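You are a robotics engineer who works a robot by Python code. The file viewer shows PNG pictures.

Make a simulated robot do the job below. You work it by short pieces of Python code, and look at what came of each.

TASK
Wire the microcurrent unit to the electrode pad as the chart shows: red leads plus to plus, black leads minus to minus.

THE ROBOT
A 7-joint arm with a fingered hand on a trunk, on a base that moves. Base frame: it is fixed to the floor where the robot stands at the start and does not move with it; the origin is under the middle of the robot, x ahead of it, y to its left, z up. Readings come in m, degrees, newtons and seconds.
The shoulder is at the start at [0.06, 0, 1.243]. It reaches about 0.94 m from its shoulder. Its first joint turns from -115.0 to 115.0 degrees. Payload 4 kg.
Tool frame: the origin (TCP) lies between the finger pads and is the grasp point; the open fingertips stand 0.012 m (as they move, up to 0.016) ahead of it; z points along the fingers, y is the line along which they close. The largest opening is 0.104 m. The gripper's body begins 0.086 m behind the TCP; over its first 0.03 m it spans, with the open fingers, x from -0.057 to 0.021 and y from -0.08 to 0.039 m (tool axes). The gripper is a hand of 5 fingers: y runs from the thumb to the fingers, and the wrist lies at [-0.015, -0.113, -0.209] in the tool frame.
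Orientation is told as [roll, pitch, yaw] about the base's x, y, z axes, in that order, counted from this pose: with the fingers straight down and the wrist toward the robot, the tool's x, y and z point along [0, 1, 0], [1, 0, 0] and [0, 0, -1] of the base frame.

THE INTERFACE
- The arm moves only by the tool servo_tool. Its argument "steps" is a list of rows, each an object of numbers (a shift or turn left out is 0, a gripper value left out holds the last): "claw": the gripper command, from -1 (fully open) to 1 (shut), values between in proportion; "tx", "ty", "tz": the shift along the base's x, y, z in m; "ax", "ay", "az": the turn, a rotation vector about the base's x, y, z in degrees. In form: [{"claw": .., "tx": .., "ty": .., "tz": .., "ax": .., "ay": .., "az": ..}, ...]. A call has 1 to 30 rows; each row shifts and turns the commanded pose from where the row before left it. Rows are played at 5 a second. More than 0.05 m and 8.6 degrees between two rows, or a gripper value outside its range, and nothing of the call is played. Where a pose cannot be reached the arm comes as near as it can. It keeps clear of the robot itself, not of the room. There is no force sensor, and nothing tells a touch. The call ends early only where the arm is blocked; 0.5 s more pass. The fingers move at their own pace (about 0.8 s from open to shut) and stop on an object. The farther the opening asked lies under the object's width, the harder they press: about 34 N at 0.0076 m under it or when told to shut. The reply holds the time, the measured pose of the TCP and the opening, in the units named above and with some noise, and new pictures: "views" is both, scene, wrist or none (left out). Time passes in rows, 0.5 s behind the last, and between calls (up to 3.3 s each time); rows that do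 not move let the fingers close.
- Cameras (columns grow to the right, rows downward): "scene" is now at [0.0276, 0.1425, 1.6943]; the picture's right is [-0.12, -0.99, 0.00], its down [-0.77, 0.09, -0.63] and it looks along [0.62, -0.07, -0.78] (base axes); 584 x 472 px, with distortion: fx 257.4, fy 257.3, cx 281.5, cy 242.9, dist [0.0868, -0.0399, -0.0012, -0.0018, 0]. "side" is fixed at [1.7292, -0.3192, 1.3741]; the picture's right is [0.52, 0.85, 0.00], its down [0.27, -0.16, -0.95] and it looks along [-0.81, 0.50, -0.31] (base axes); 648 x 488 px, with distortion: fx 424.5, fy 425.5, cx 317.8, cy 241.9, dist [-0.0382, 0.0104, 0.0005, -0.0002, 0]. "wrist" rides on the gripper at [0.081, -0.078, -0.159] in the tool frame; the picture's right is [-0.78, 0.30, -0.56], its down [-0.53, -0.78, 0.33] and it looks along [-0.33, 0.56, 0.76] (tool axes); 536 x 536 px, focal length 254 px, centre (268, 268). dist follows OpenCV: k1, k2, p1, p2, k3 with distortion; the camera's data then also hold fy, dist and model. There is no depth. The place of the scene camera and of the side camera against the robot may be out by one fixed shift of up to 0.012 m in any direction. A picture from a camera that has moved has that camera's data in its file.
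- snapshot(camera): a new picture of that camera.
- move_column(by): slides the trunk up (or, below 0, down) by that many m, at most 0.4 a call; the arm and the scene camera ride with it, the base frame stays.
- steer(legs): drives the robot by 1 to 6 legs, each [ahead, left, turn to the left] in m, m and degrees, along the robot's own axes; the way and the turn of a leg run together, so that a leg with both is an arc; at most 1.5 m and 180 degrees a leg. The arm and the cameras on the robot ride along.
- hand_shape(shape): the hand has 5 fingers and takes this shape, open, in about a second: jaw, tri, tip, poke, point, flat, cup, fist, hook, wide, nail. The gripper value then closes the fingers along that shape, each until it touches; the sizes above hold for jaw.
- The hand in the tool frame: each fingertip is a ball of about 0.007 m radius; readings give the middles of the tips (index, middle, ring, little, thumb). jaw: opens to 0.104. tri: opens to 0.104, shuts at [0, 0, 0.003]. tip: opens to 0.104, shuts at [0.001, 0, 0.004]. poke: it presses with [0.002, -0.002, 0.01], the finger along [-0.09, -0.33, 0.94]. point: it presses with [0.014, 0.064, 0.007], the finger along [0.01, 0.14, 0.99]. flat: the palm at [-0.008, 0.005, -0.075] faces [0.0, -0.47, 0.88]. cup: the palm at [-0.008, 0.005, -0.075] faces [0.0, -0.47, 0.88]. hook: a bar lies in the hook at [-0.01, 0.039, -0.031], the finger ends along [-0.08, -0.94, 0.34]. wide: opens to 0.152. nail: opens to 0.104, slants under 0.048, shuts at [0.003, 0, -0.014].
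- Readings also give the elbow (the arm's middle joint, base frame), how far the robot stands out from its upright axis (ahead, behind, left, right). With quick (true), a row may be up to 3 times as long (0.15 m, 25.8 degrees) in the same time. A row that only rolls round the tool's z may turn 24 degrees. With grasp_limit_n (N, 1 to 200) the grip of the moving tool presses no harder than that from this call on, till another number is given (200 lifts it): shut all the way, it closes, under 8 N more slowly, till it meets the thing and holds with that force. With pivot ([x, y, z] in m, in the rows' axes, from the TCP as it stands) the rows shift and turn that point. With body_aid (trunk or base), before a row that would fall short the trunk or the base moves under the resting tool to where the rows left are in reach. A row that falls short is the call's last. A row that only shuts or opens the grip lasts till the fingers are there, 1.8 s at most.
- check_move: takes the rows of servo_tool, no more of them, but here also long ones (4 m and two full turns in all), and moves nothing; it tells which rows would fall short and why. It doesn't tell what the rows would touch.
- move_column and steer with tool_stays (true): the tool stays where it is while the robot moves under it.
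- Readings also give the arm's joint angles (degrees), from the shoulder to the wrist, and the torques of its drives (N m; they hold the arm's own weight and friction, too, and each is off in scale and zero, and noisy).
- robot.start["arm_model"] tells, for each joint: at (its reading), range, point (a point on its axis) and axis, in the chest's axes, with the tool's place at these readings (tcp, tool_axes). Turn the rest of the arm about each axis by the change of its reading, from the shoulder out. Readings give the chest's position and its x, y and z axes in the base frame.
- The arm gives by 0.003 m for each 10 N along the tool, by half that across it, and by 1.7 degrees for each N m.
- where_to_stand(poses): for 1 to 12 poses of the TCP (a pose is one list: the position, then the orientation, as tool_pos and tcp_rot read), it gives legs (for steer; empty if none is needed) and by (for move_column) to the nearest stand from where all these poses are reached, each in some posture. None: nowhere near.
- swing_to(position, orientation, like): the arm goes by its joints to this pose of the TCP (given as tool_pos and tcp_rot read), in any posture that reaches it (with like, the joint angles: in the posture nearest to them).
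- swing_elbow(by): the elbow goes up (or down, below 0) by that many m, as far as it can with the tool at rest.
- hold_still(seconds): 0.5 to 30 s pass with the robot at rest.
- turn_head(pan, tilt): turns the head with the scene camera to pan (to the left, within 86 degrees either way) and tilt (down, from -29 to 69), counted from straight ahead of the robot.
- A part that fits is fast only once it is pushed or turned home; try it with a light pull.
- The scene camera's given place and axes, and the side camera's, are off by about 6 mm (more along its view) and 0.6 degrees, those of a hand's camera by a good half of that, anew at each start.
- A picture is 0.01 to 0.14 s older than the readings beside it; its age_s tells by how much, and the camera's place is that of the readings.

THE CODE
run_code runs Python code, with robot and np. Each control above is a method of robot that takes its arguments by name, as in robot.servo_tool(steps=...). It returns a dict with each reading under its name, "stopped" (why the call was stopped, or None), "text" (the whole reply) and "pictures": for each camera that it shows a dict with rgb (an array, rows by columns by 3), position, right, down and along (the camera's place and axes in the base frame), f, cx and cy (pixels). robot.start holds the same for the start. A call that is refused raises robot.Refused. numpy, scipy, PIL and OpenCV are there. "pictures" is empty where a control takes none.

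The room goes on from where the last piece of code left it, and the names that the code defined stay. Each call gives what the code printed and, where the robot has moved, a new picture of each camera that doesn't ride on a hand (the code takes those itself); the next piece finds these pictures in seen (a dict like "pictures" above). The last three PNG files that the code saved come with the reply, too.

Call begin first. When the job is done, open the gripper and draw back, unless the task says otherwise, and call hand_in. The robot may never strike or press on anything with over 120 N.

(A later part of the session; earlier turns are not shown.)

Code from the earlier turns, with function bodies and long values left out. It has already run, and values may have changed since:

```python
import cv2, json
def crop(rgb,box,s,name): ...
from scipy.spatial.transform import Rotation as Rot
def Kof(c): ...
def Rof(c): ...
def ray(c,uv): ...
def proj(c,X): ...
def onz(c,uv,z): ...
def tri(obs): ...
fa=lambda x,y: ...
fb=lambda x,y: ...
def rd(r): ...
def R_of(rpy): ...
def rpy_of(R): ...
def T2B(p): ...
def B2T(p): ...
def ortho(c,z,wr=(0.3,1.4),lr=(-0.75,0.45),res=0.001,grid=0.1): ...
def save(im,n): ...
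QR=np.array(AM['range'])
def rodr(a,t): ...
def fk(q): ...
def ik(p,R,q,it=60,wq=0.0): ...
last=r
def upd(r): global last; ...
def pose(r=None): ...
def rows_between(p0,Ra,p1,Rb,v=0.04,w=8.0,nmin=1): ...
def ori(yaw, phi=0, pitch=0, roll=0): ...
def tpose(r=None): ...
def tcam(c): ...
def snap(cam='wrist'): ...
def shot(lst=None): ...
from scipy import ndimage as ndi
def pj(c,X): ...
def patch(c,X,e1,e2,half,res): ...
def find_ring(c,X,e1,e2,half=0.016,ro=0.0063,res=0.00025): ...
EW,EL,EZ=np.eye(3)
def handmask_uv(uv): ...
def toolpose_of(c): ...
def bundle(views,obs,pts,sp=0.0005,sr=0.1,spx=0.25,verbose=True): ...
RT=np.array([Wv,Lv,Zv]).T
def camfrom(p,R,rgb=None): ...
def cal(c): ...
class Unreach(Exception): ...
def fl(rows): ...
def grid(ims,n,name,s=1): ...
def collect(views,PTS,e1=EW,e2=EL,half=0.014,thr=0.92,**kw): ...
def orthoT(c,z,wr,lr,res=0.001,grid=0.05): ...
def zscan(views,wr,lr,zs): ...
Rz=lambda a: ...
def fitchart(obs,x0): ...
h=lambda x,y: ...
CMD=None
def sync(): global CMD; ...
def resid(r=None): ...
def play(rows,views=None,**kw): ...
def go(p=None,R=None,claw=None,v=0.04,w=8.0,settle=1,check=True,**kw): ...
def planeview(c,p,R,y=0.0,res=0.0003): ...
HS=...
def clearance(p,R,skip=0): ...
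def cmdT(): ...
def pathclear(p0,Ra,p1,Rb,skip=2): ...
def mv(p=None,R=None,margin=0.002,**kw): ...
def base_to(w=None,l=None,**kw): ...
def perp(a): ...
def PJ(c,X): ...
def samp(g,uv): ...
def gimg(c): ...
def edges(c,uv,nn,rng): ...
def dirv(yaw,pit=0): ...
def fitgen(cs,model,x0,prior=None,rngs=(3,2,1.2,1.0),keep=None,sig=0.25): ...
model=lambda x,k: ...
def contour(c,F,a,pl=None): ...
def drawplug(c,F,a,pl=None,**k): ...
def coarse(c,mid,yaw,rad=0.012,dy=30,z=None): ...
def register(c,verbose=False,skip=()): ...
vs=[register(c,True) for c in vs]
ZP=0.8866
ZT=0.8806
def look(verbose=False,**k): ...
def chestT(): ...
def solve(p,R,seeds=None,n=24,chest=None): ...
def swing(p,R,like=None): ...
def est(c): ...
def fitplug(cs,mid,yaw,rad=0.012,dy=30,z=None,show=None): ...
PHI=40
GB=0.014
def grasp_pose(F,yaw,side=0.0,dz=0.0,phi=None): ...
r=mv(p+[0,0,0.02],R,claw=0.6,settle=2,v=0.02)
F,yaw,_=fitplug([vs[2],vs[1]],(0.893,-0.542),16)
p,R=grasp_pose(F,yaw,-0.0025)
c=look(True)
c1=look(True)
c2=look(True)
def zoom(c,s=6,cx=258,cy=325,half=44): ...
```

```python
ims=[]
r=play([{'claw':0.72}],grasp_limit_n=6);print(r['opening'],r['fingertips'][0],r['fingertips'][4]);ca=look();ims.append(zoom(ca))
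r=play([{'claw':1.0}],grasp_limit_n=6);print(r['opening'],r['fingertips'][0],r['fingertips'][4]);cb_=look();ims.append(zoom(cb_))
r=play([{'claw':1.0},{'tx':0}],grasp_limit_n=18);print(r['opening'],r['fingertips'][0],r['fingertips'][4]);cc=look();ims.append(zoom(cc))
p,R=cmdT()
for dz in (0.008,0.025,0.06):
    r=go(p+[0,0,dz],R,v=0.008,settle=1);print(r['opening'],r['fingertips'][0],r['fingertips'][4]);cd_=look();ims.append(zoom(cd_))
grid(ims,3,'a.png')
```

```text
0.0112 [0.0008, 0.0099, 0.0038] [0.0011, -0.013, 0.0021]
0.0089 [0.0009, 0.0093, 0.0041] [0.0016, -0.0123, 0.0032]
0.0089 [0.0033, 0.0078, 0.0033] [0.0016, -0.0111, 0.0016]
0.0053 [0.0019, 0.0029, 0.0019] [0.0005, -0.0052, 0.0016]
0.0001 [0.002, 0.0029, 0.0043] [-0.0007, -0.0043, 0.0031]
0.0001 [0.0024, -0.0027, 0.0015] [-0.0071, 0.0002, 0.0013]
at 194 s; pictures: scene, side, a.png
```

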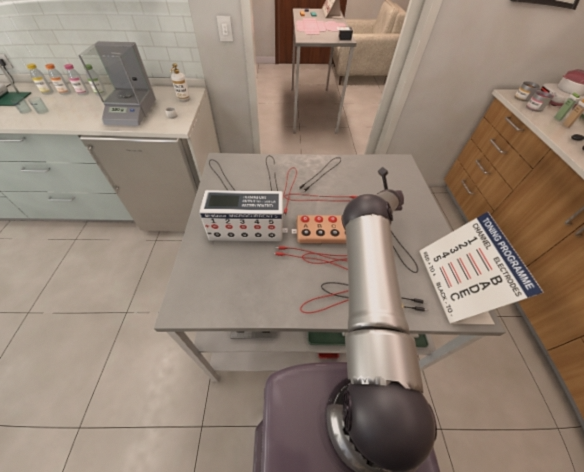

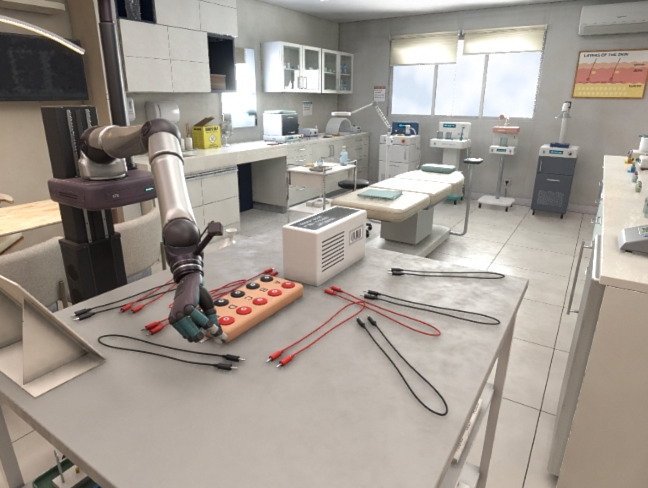

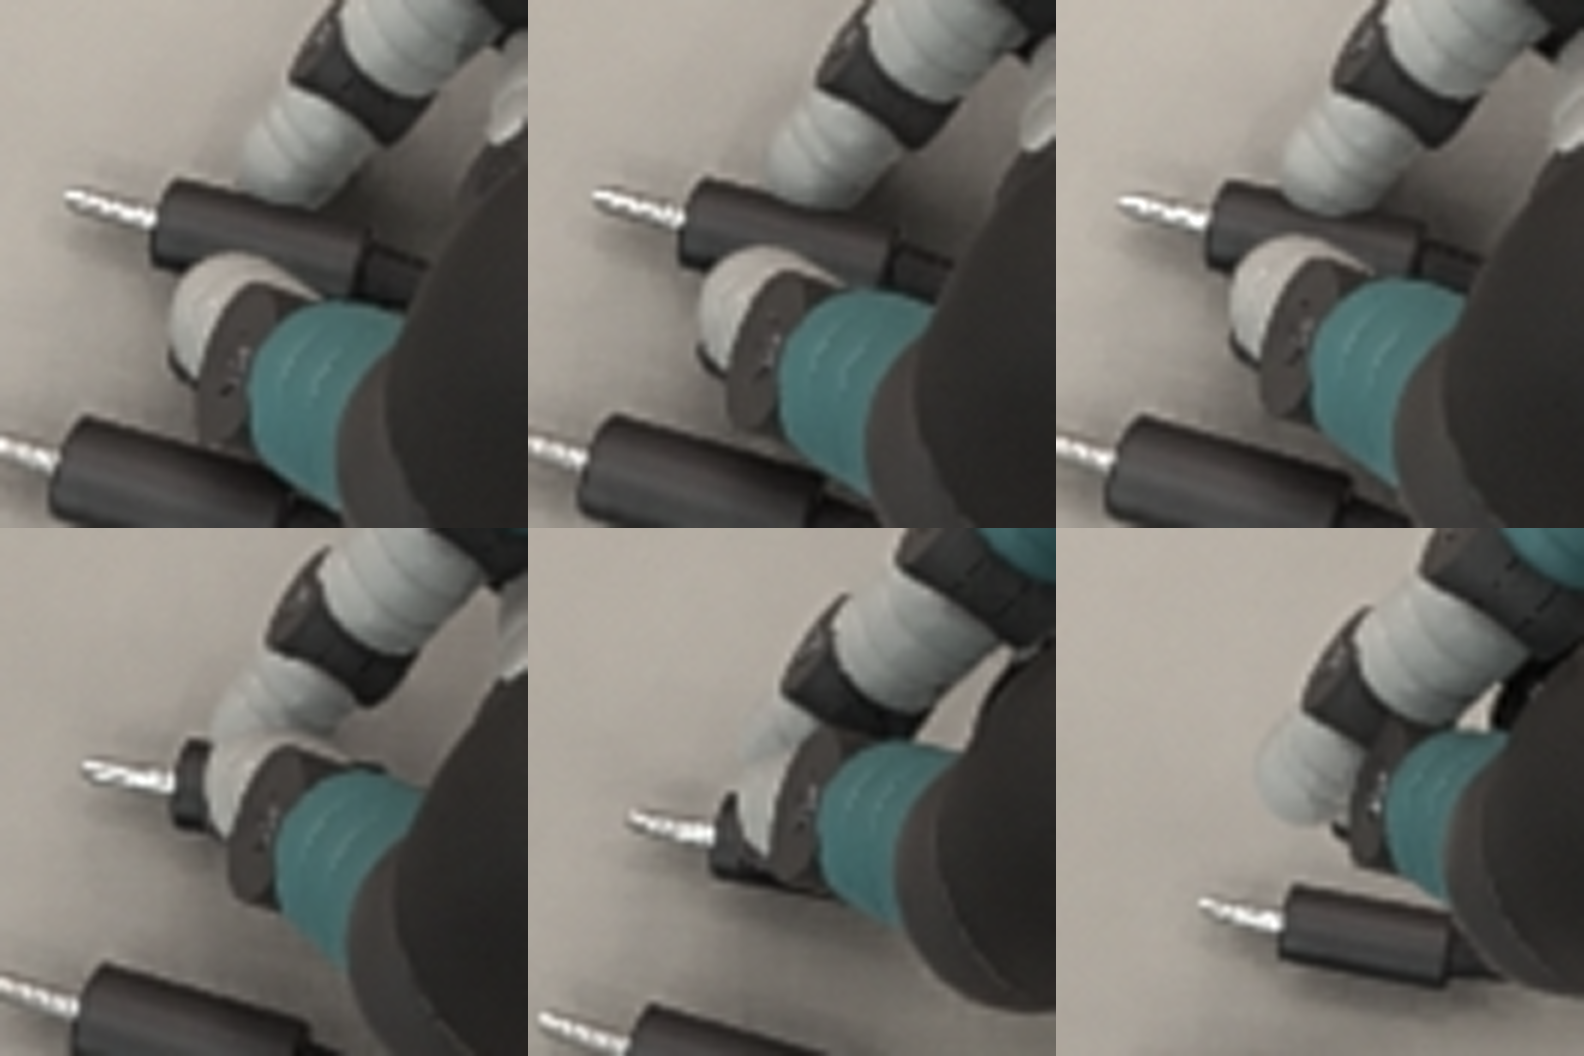

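```python
r=play([{'claw':0.6},{'tx':0},{'tx':0}])
c=look(True);est(c)
F,yaw,_=fitplug([c],(0.893,-0.542),16,0.008,12)
p,R=grasp_pose(F,yaw,-0.0025)
mv(p+[0,0,0.015],R,v=0.015);c=look(True);est(c)
mv(p+[0,0,0.004],R,v=0.006);ref=look();ims=[]
def tips(r=None):
    r=r or last;return np.array(r['fingertips'][0])*1e3,np.array(r['fingertips'][4])*1e3
def shift(c0,c1,box):
    x0,y0,x1,y1=box
    a=c0['rgb'][y0:y1,x0:x1].mean(-1).astype(np.float32);b=c1['rgb'][y0-6:y1+6,x0-6:x1+6].mean(-1).astype(np.float32)
    a=cv2.resize(a,None,fx=5,fy=5,interpolation=cv2.INTER_CUBIC);b=cv2.resize(b,None,fx=5,fy=5,interpolation=cv2.INTER_CUBIC)
    s=cv2.matchTemplate(b,a,cv2.TM_CCOEFF_NORMED);j,i=np.unravel_index(s.argmax(),s.shape);return (i-30)/5,(j-30)/5
for k in range(7):
    pp,RR=cmdT();r=go(pp-[0,0,0.0012],RR,check=False);c=look()
    print('cmd %.1f meas %.1f'%((cmdT()[0][2]-p[2])*1e3,(c['p'][2]-p[2])*1e3),*tips(),shift(ref,c,(246,338,266,358)),shift(ref,c,(264,280,282,298)),r['joint torques'][1],r['joint torques'][3])
    if k%2==0:ims.append(zoom(c,4))
grid(ims,4,'a.png')
```

```text
plug [ 0.9086 -0.5397  0.8866] yaw 26.4 score 0.40 18 13 med 0.22
cmd 2.8 meas 2.7 [-0.5 16.8  4.3] [ -0.6 -17.9   2.8] (np.float64(0.0), np.float64(0.0)) (np.float64(0.0), np.float64(0.0)) -17.01 -6.27
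cmd 1.6 meas 1.6 [-0.5 16.8  4.3] [  0.9 -19.5   3.6] (np.float64(-0.8), np.float64(0.2)) (np.float64(0.0), np.float64(0.0)) -15.85 -6.16
cmd 0.4 meas 1.4 [-0.5 16.8  4.3] [  0.9 -19.5   3.6] (np.float64(-1.0), np.float64(0.0)) (np.float64(0.0), np.float64(0.0)) -15.52 -5.59
cmd -0.8 meas 1.5 [-0.5 16.8  4.3] [  1.5 -17.7   3. ] (np.float64(-1.0), np.float64(-0.6)) (np.float64(0.0), np.float64(0.0)) -14.56 -5.47
cmd -2.0 meas -0.5 [ 0.7 12.2  1.4] [  1.1 -16.3   1.8] (np.float64(-0.4), np.float64(-6.0)) (np.float64(-1.6), np.float64(4.2)) -14.55 -5.17
cmd -3.2 meas 0.3 [ 1.2 12.2  2.5] [  2.2 -13.4   2.2] (np.float64(-0.8), np.float64(-6.0)) (np.float64(-1.8), np.float64(4.2)) -13.73 -4.36
cmd -4.4 meas 0.4 [ 1.2 12.2  2.5] [  2.2 -13.4   2.2] (np.float64(-0.8), np.float64(-6.0)) (np.float64(-1.8), np.float64(4.2)) -12.73 -4.08
at 205 s; pictures: scene, side, a.png
```

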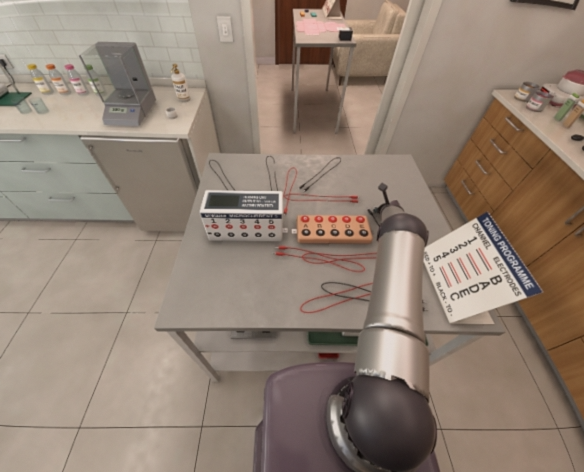

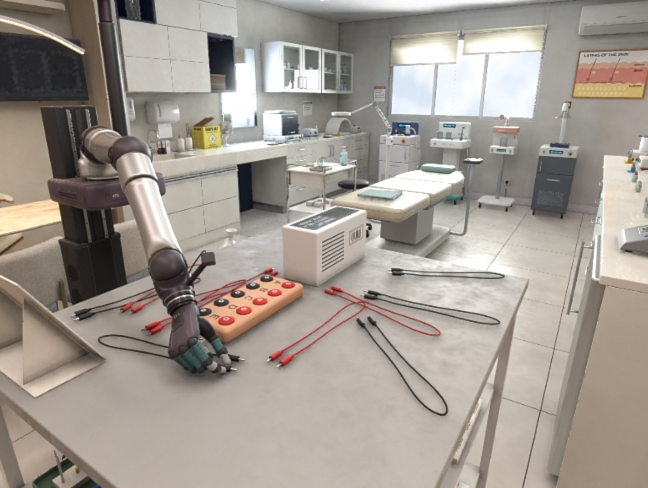

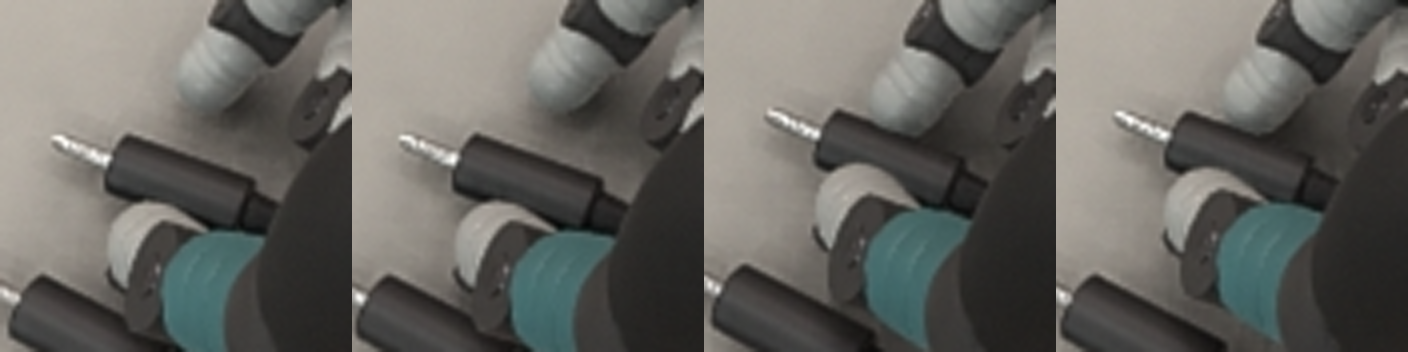

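```python
ims=[]
r=play([{'claw':1.0}],grasp_limit_n=5);print(r['opening'],*tips());ca=look();ims.append(zoom(ca,4))
p,R=cmdT()
for dz in (0.008,0.016,0.04):
    r=go(p+[0,0,dz],R,v=0.008,settle=1);print(r['opening'],*tips());cd_=look();ims.append(zoom(cd_,4))
grid(ims,4,'a.png')
```

```text
0.0142 [ 0.9 10.3  3.4] [  2.4 -11.8   2.2]
0.0118 [ 0.7 11.2  3.8] [  1.1 -11.7   2.1]
0.0117 [ 1.4 10.7  3.5] [  1.7 -11.8   2.6]
0.0117 [ 1.4 10.7  3.5] [  1.7 -11.8   2.6]
at 210 s; pictures: scene, side, a.png
```

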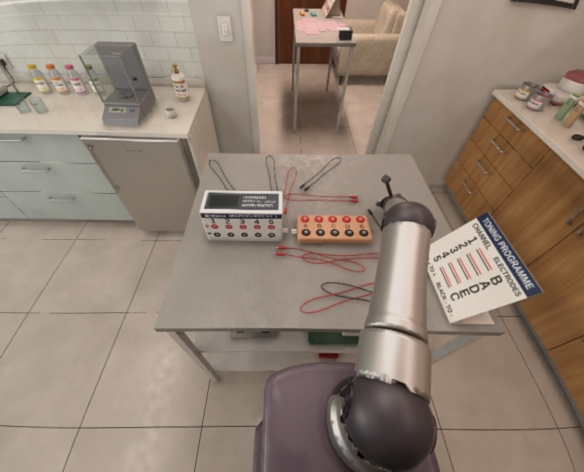

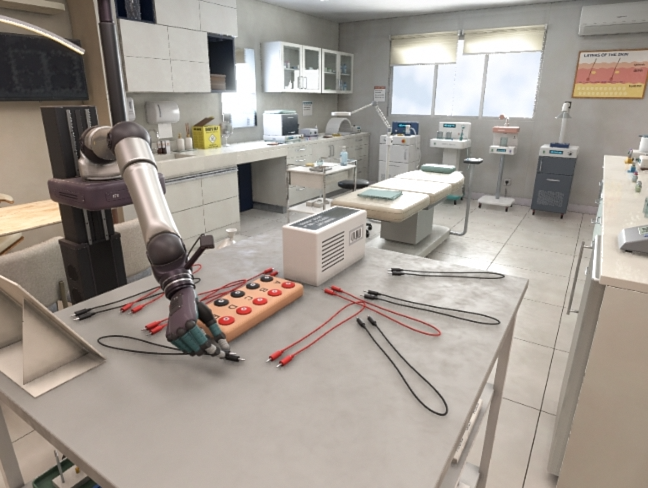

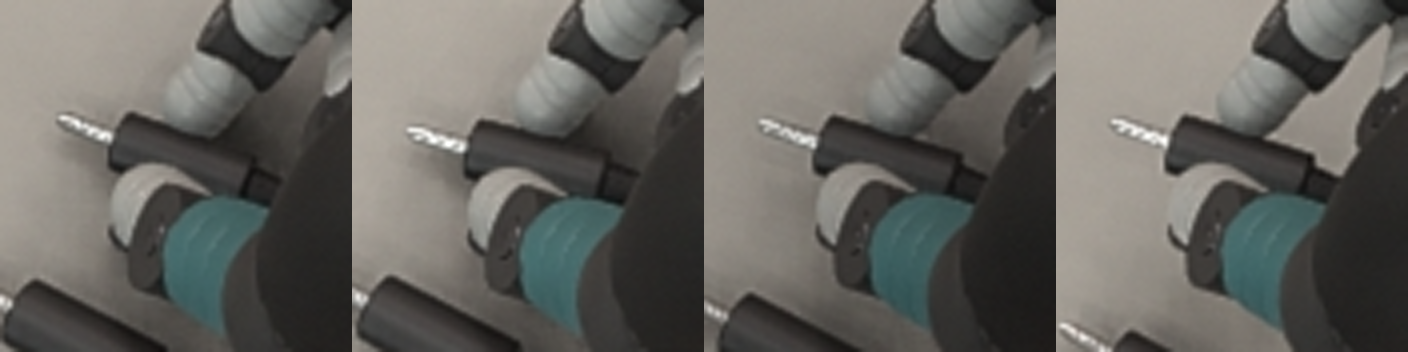

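```python
A0=np.array([np.cos(np.radians(PHI)),0,np.sin(np.radians(PHI))]);N0=np.array([-A0[2],0,A0[0]])  # N0: tool direction that points down at the pick
def toolcam(c): 
    d=camfrom(np.zeros(3),np.eye(3),c['rgb'])
    if 'g' in c:d['g']=c['g']
    return d
def hmodel(x,k=0):
    # x: along (front face ahead of the tips), y, down offset (mm), yaw to +y, pitch down (deg)
    a=rodr(EL,-np.radians(x[4]))@A0;a=a*np.cos(np.radians(x[3]))+EL*np.sin(np.radians(x[3]))
    return np.array([0.001,0,0.003])+x[1]*1e-3*EL+x[2]*1e-3*N0+x[0]*1e-3*a,a
def inhand(c,x0=None,sig=(20,0.6,2,3,6),prior0=(14,0,1.5,0,0)):
    tc=toolcam(c);best=None
    starts=[x0] if x0 is not None else [[al,0,d,0,pt] for al in(10,13,16,19) for d in(1,) for pt in(-12,0,12)]
    keep=lambda c,uv,K:~((K==3)|((K==SIDE)&(np.arange(len(K))%16>=2)))
    for s in starts:
        x,inf=fitgen([tc],hmodel,s,prior=lambda x:(x-np.array(prior0))/np.array(sig),keep=keep,rngs=(3,1.5,1))
        if best is None or inf['inl']>best[1]['inl']:best=(x,inf)
    return best
tc=toolcam(cd_);uv,nn,K=contour(tc,*hmodel([14,0,1,0,0]));SIDE=0 if uv[K==0,1].mean()>uv[K==1,1].mean() else 1
ims=[]
def rep(tag):
    c=look();x,inf=inhand(c);print(tag,last['opening'],*tips(),x.round(2),inf['n'],inf['inl'],np.sqrt(np.diag(inf['cov'])).round(1));ims.append(drawplug(toolcam(c),*hmodel(x),s=6,half=30));return c,x
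rep('now');upd(robot.hold_still(seconds=10));rep('10s')
for f in (8,12):
    play([{'claw':1.0},{'tx':0}],grasp_limit_n=f);rep(f);upd(robot.hold_still(seconds=6));rep('%d held'%f)
grid(ims,3,'a.png')
```

```text
now 0.0117 [ 1.4 10.7  3.5] [  1.7 -11.8   2.6] [11.92 -0.31  4.1   3.   -1.66] 26 25 [0.5 0.7 1.6 1.7 3.9]
10s 0.0117 [ 1.4 10.7  3.5] [  1.7 -11.8   2.6] [11.94 -0.28  4.15  2.67 -2.25] 26 24 [0.5 0.7 1.6 1.7 3.9]
8 0.0108 [1.5 9.5 3.9] [  1.9 -11.9   3.4] [12.12 -0.45  4.84  3.05 -0.57] 25 24 [0.7 0.9 2.  1.5 3.5]
code27:23: RuntimeWarning: invalid value encountered in divide
  return uv,nn/np.linalg.norm(nn,axis=1)[:,None],K
8 held 0.0065 [1.5 9.5 3.9] [  1.9 -11.9   3.4] [13.22 -0.38  6.02  0.9  -8.12] 25 25 [0.6 0.7 1.8 2.  4.6]
12 0.0052 [2.7 5.1 3.2] [ 2.  -5.7  1.7] [13.24 -0.12  1.74 -1.18 -0.36] 5 5 [0.5 0.5 1.2 2.3 5.2]
12 held 0.0002 [ 2.9 -3.1  1.1] [-6.2  2.7 -0.4] [13.63  0.13 -0.55 -1.31 15.9 ] 5 5 [1.1 0.6 1.3 3.3 8.8]
at 234 s; pictures: scene, side, a.png
```

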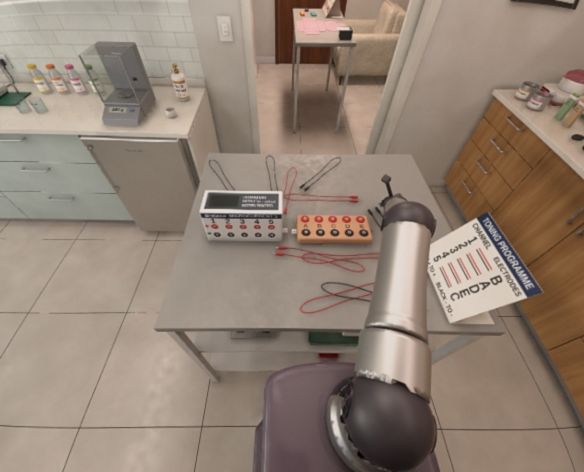

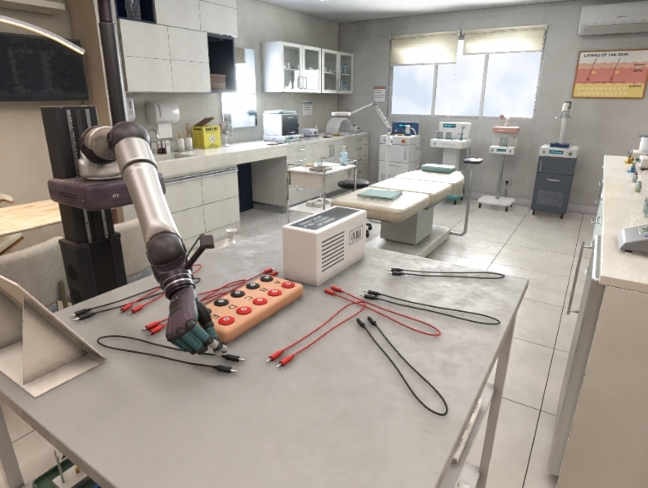

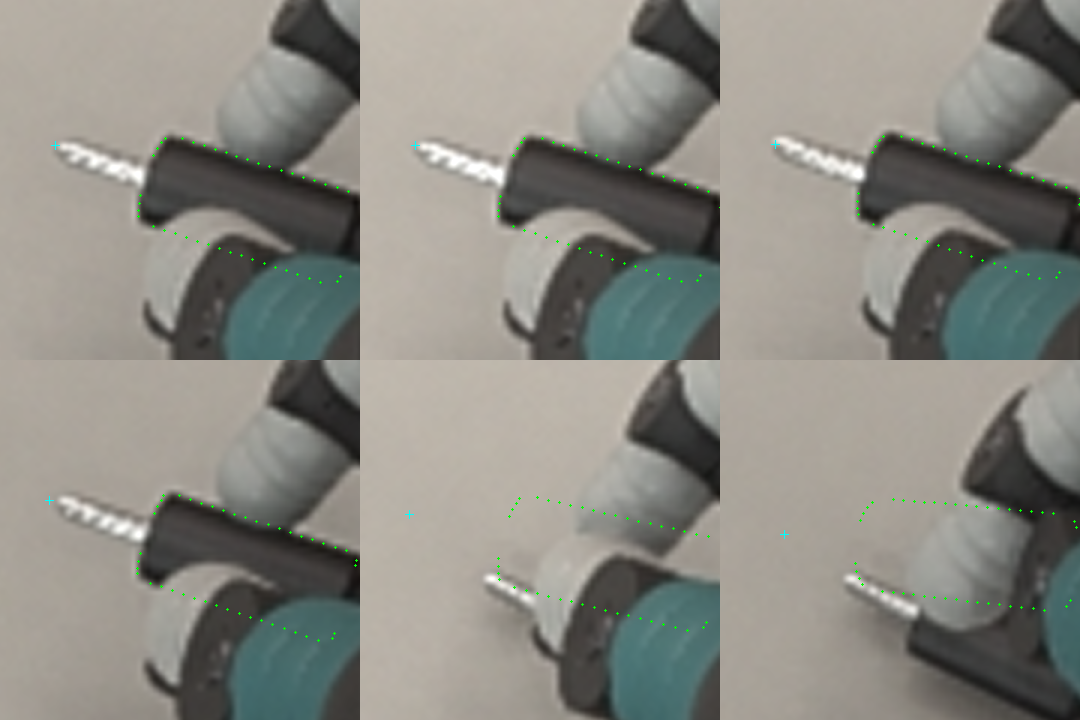

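```python
play([{'claw':0.6}]);mv([0.85,-0.56,0.95],ori(25,30),settle=1)
upd(robot.hand_shape(shape='nail'));play([{'claw':0.6},{'tx':0},{'tx':0}]);print(*tips(),last['opening'])
c=look(True);est(c)
grid([c['rgb'],cv2.resize(orthoT(c,ZP,(0.83,0.95),(-0.6,-0.48),0.00025,0.02),(536,536)),zoom(c,4,258,325,67)],3,'a.png')
```

```text
[  3.3  17.4 -14. ] [  2.9 -17.8 -15.7] 0.0219
reg ['E+'] [ 0.49 -0.62 -0.12] [-0.01 -0.01 -0.01] res 0.01
at 239 s; pictures: scene, side, a.png
```

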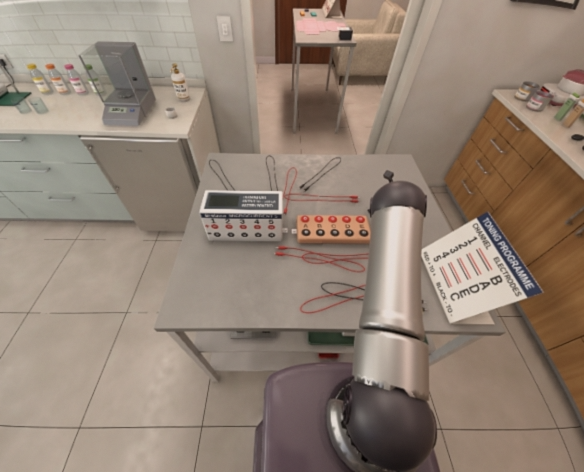

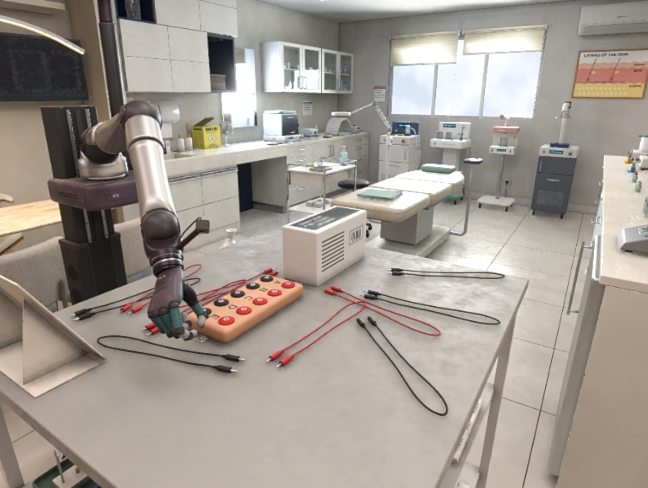

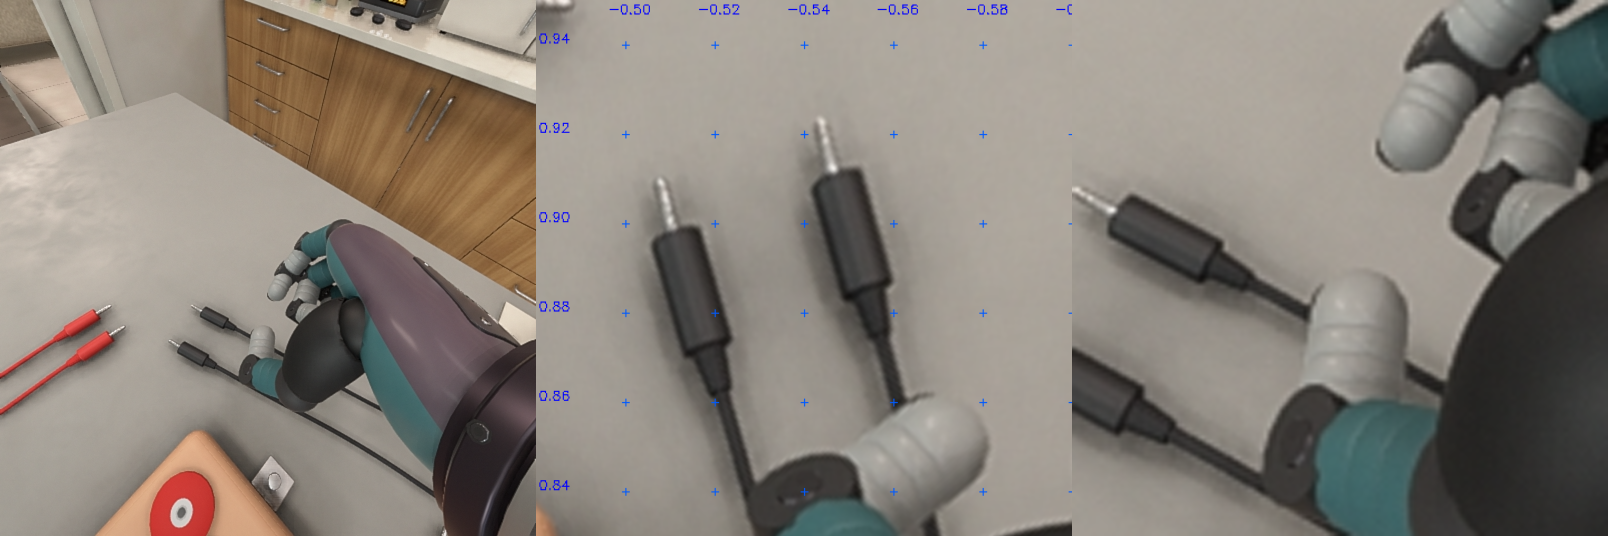

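```python
F,yaw,_=fitplug([c],(0.898,-0.551),15,0.008,12)
upd(robot.hand_shape(shape='tip'));play([{'claw':0.6},{'tx':0},{'tx':0}],grasp_limit_n=5)
def pick(F,yaw,side=0.0,claw=0.6,press=0.003,force=5,phi=None,lift=0.03,refit=True):
    p,R=grasp_pose(F,yaw,side,phi=phi)
    print('clear',clearance(p,R,2))
    mv(p+[0,0,0.03],R,claw=claw,v=0.02);c=look();est(c)
    mv(p+[0,0,0.008],R,v=0.008);c=look();est(c)
    if refit:
        x,inf=fitgen([c],lambda x,k:(np.array([x[0],x[1],F[2]]),dirv(x[2])),[F[0],F[1],yaw],prior=lambda x:(x-[F[0],F[1],yaw])/[0.002,0.002,2])
        d=(x[:2]-F[:2])*1e3;print('refit',d.round(1),round(x[2]-yaw,1),inf['n'],inf['inl'])
        if inf['inl']>=24 and np.abs(d).max()<3: p=p+np.r_[d*1e-3,0]
    mv(p+[0,0,0.003],R,v=0.005,settle=0,check=False);go(p-[0,0,press],R,v=0.003,settle=1,check=False);ca=look()
    r=play([{'claw':1.0}],grasp_limit_n=force);cb=look();print('closed',r['opening'],*tips())
    go(p+[0,0,lift],R,v=0.008,settle=1,check=False);cc=look();print('lifted',last['opening'],*tips())
    x,inf=inhand(cc);print('inhand',x.round(2),inf['n'],inf['inl'])
    return [zoom(ca,4,half=45),zoom(cb,4,half=45),drawplug(toolcam(cc),*hmodel(x),s=6,half=30)],x,cb,cc
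ims,xh,cb,cc=pick(F,yaw,-0.001)
p,R=cmdT()
for tgt,Rr in [(p+[-0.04,0,0.06],R),([0.66,-0.52,0.98],ori(5,40))]:
    mv(tgt,Rr,v=0.02);c=look();x,inf=inhand(c);print(last['opening'],x.round(2),inf['inl']);ims.append(drawplug(toolcam(c),*hmodel(x),s=6,half=30))
grid(ims,3,'a.png')
```

```text
plug [ 0.9096 -0.5471  0.8866] yaw 16.0 score 0.81 44 43 med 0.10
clear (0.0126, 'table', 14)
refit [0.2 0.4] -0.1 37 32
closed 0.0 [ 1.3 11.   6.2] [  0.4 -12.7   4.5]
lifted 0.0026 [0.7 8.7 4.3] [  0.7 -11.8   2.7]
inhand [ 13.09  -0.11   2.4  -14.16  -1.63] 15 10
0.0026 [12.81 -0.29  3.98  1.59 -8.43] 10
0.0026 [12.03 -2.08  2.59 -2.15  0.62] 24
at 253 s; pictures: scene, side, a.png
```

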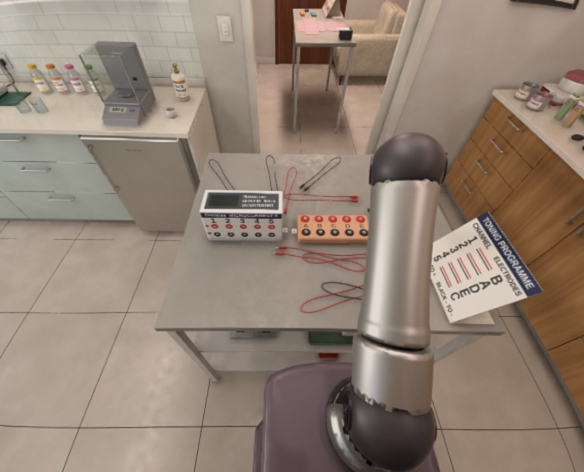

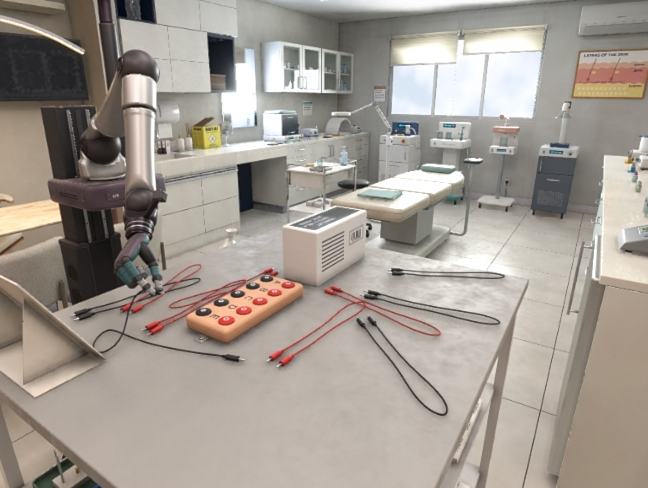

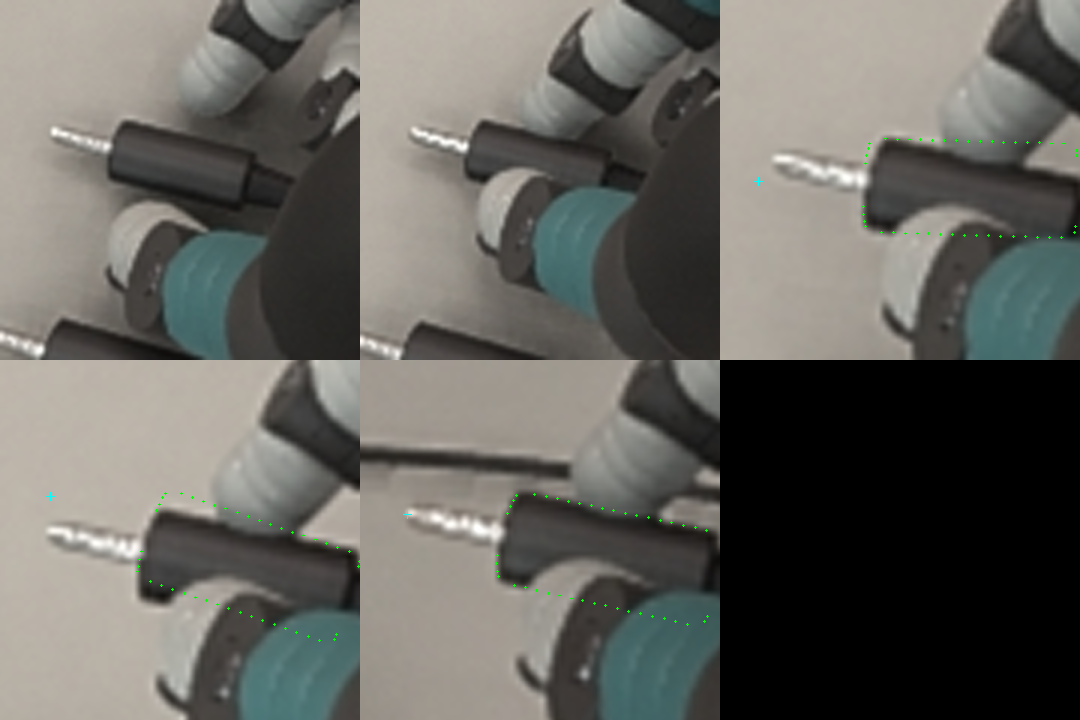

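```python
def keepH(c,uv,K): return ~((K==3)|((K==SIDE)&(np.arange(len(K))%16>=2)))
_tc=toolcam(cc);GR=[]
for al in np.arange(6,24,0.8):
    for y in np.arange(-5,4.1,0.7):
        for pt in np.arange(-45,46,5):
            xg=[al,y,1.5,0,pt];Fg,ag=hmodel(xg);uv,nn,K=contour(_tc,Fg,ag);k=keepH(0,uv,K)
            pin=pj(_tc,Fg+np.linspace(0.003,0.012,6)[:,None]*ag)
            GR.append((xg,uv[k],nn[k],K[k],pin))
GX=np.array([g[0] for g in GR]);GU=np.array([g[1] for g in GR]);GN=np.array([g[2] for g in GR]);GK=GR[0][3];GP=np.array([g[4] for g in GR])
def lin(g,uv): return ndi.map_coordinates(g,[uv[...,1],uv[...,0]],order=1,mode='nearest')
def inhand(c,sig=(20,1.5,1.0,2.5,15),prior0=(14,-0.8,1.5,0,0),x0=None):
    tc=toolcam(c);g=c['rgb'][...,1]*0.7+c['rgb'][...,2]*0.3
    if x0 is None:
        gi=lin(g,GU-1.0*GN);d=np.clip(lin(g,GU+1.0*GN)-gi,-20,70)-0.5*np.clip(gi-85,0,100)
        sc=(d*np.where(GK==2,1.6,1)).sum(1)+1.5*np.clip(lin(g,GP)-120,-40,80).sum(1)
        x0=GX[sc.argmax()]
    return fitgen([tc],hmodel,x0,prior=lambda x:(x-np.array(prior0))/np.array(sig),keep=keepH,rngs=(1.5,1,1))
def hshow(c,x,extra=None,s=6,half=30):
    if extra is not None: extra=[c['R'].T@(X-c['p']) for X in extra]
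    return drawplug(toolcam(c),*hmodel(x),s=s,half=half,extra=extra)
ims=[]
for k in (cc,c):
    x,inf=inhand(k);print(x.round(2),inf['n'],inf['inl']);ims.append(hshow(k,x))
for tgt in [[0.63,-0.35,0.99],[0.63,-0.2,0.97],[0.65,-0.095,0.94]]:
    mv(tgt,ori(0,40),v=0.02);c=look(True);x,inf=inhand(c);print(last['opening'],x.round(2),inf['inl'],last['joint angles']);ims.append(hshow(c,x))
grid(ims,3,'a.png');grid([c],1,'b.png',1.5)
```

```text
[11.81 -2.32  2.1  -1.74  1.67] 26 22
[11.83 -2.34  1.98 -1.74  2.3 ] 26 22
reg ['A+', 'A-', 'B+', 'B-', 'C+', 'C-', 'D+', 'D-', 'E+', 'E-'] [ 0.89 -0.23 -0.25] [-0.01 -0.06 -0.03] res 0.13
0.0026 [11.84 -2.42  1.96 -2.2   1.65] 22 [-24.6, 50.9, -20.7, 114.5, 73.3, -31.7, 41.0]
reg ['A+', 'A-', 'B+', 'B-', 'C+', 'C-', 'D+', 'D-', 'E+', 'E-', '5+', '5-'] [ 0.21 -0.25 -0.99] [-0.09  0.02  0.01] res 0.18
0.003 [12.21 -2.29  1.92 -0.23  3.14] 20 [-35.8, 54.8, -9.7, 104.1, 101.2, -44.7, 25.8]
reg ['A-', 'B+', 'B-', 'C+', 'C-', 'D-', '3+', '3-', '4+', '4-', '5+', '5-'] [-0.58 -1.44  0.12] [-0.08 -0.05  0.03] res 0.12
0.0001 [11.7  -0.81  1.5   3.52 -8.88] 8 [-39.1, 63.9, -2.1, 86.5, 110.9, -55.6, 17.9]
at 261 s; pictures: scene, side, a.png, b.png
```

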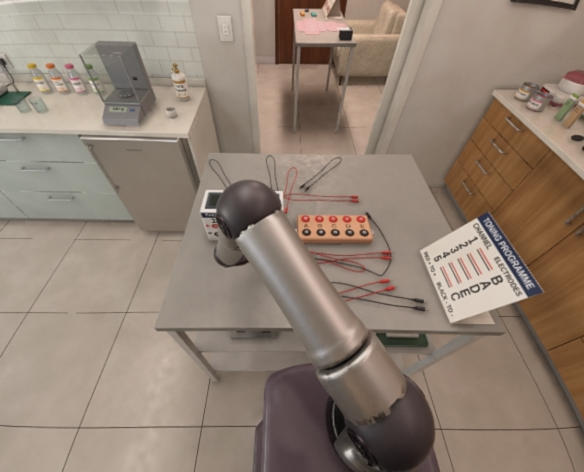

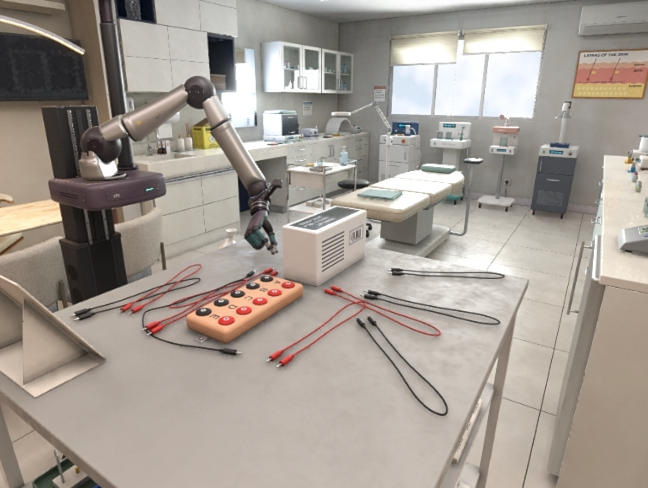

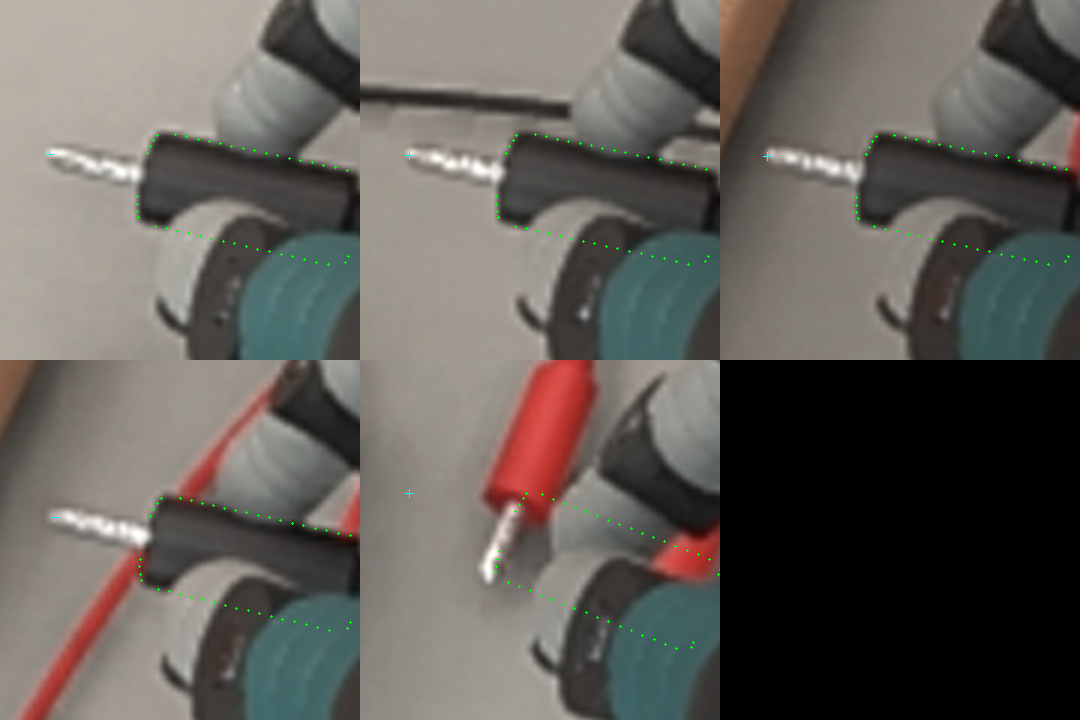

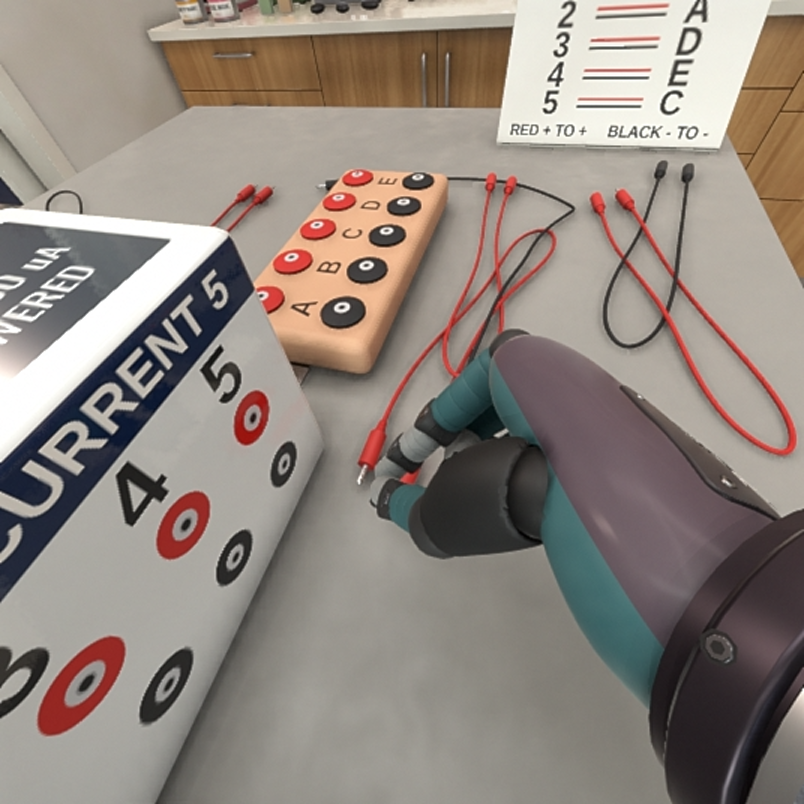

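```python
play([{'claw':0.6}]);mv([0.58,-0.1,1.05],ori(20,30));r=mv([0.6,-0.28,1.08],ori(70,10),settle=2);print(r['joint angles'])
c=look(True);est(c)
save(orthoT(c,ZP,(0.45,0.9),(-0.6,0.0),0.0006,0.05),'a.png')
```

```text
[-6.1, 24.3, -8.7, 118.5, 54.1, -0.9, -31.2]
reg ['A+', 'A-', 'B+', 'B-', 'C+', 'C-', 'D+', '5+', '5-'] [ 0.16 -0.89 -0.33] [-0.09  0.02 -0.03] res 0.12
at 265 s; pictures: scene, side, a.png
```

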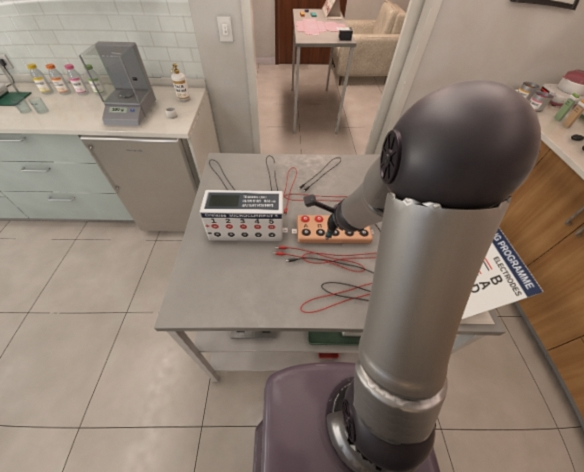

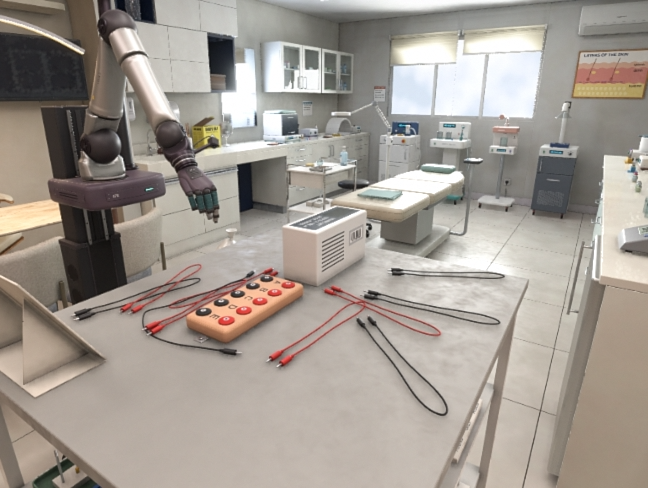

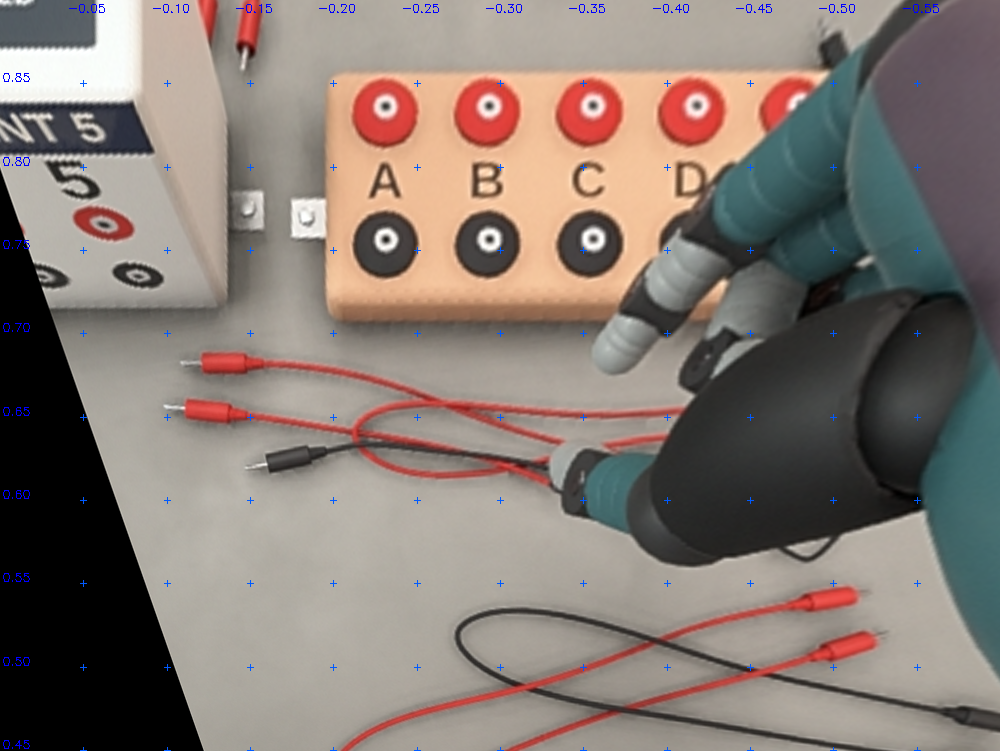

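```python
HS_tip=HS.copy();HS_nail=HS.copy()
HS_nail[0]=[0.003,-0.02,-0.0145,0.007];HS_nail[1]=[0.003,0.02,-0.0145,0.007];HS_nail[2]=[0.002,-0.043,-0.02,0.009];HS_nail[3]=[0.003,-0.045,-0.045,0.011];HS_nail[6]=[0.003,0.033,-0.024,0.008];HS_nail[7]=[0.005,0.044,-0.04,0.009]
_grids={}
def setmode(shape,phi):
    global PHI,A0,N0,G0,HS,GX,GU,GN,GK,GP,MODE
    MODE=shape;PHI=phi;A0=np.array([np.cos(np.radians(PHI)),0,np.sin(np.radians(PHI))]);N0=np.array([-A0[2],0,A0[0]])
    G0=np.array([0.003,0,-0.0145]) if shape=='nail' else np.array([0.001,0,0.003]);HS=HS_nail if shape=='nail' else HS_tip
    if (shape,phi) not in _grids:
        GR=[]
        for al in np.arange(6,24,0.8):
            for y in np.arange(-5,4.1,0.7):
                for pt in np.arange(-45,46,5):
                    xg=[al,y,1.5,0,pt];Fg,ag=hmodel(xg);uv,nn,K=contour(_tc,Fg,ag);k=keepH(0,uv,K)
                    GR.append((xg,uv[k],nn[k],K[k],pj(_tc,Fg+np.linspace(0.003,0.012,6)[:,None]*ag)))
        _grids[shape,phi]=(np.array([g[0] for g in GR]),np.array([g[1] for g in GR]),np.array([g[2] for g in GR]),GR[0][3],np.array([g[4] for g in GR]))
    GX,GU,GN,GK,GP=_grids[shape,phi]
def hmodel(x,k=0):
    a=rodr(EL,-np.radians(x[4]))@A0;a=a*np.cos(np.radians(x[3]))+EL*np.sin(np.radians(x[3]))
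    return G0+x[1]*1e-3*EL+x[2]*1e-3*N0+x[0]*1e-3*a,a
def grasp_pose(F,yaw,side=0.0,dz=0.0,phi=None):
    R=ori(yaw,PHI if phi is None else phi);ball=F-GB*dirv(yaw);ball[2]=F[2]-ZP+ZT+0.0072+dz
    return ball-R@(G0+[0,side,0]),R
F,yaw,_=fitplug([c],(0.625,-0.173),103,0.008,16)
upd(robot.hand_shape(shape='nail'));setmode('nail',25);play([{'claw':0.6},{'tx':0},{'tx':0}],grasp_limit_n=5)
p,R=grasp_pose(F,yaw);mv(p+[0,0,0.1],R)
ims,xh,cb,cc=pick(F,yaw,0.003,press=0.002,lift=0.015)
def rep(tag):
    c=look();x,inf=inhand(c);print(tag,last['opening'],*tips(),x.round(2),inf['n'],inf['inl']);ims.append(hshow(c,x));return c,x
for f in (8,12,18):
    play([{'claw':1.0},{'tx':0}],grasp_limit_n=f);upd(robot.hold_still(seconds=4));rep('%d held'%f)
grid(ims,3,'a.png')
```

```text
plug [ 0.6219 -0.1604  0.8866] yaw 102.8 score 0.88 44 40 med 0.10
clear (0.0039, 'table', 2)
refit [ 0.1 -0.1] 0.4 33 32
closed 0.0104 [  2.6   9.8 -14.1] [  2.3 -15.3 -15.6]
lifted 0.0067 [  2.9   9.8 -12.6] [  2.6 -13.6 -15.1]
inhand [13.8  -1.66  1.22 -3.65  3.01] 24 24
8 held 0.0067 [  2.9   9.8 -12.6] [  2.6 -13.6 -15.1] [13.7  -1.76  1.13 -3.47  4.03] 25 25
12 held 0.0057 [  4.2   9.9 -12.4] [  1.4 -13.2 -14.1] [13.78 -1.89  1.3  -6.03  2.14] 26 26
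18 held 0.0054 [  2.2   8.2 -13.9] [  2.1 -11.3 -15.5] [13.48 -1.84  1.33 -5.59  2.72] 26 25
at 296 s; pictures: scene, side, a.png
```

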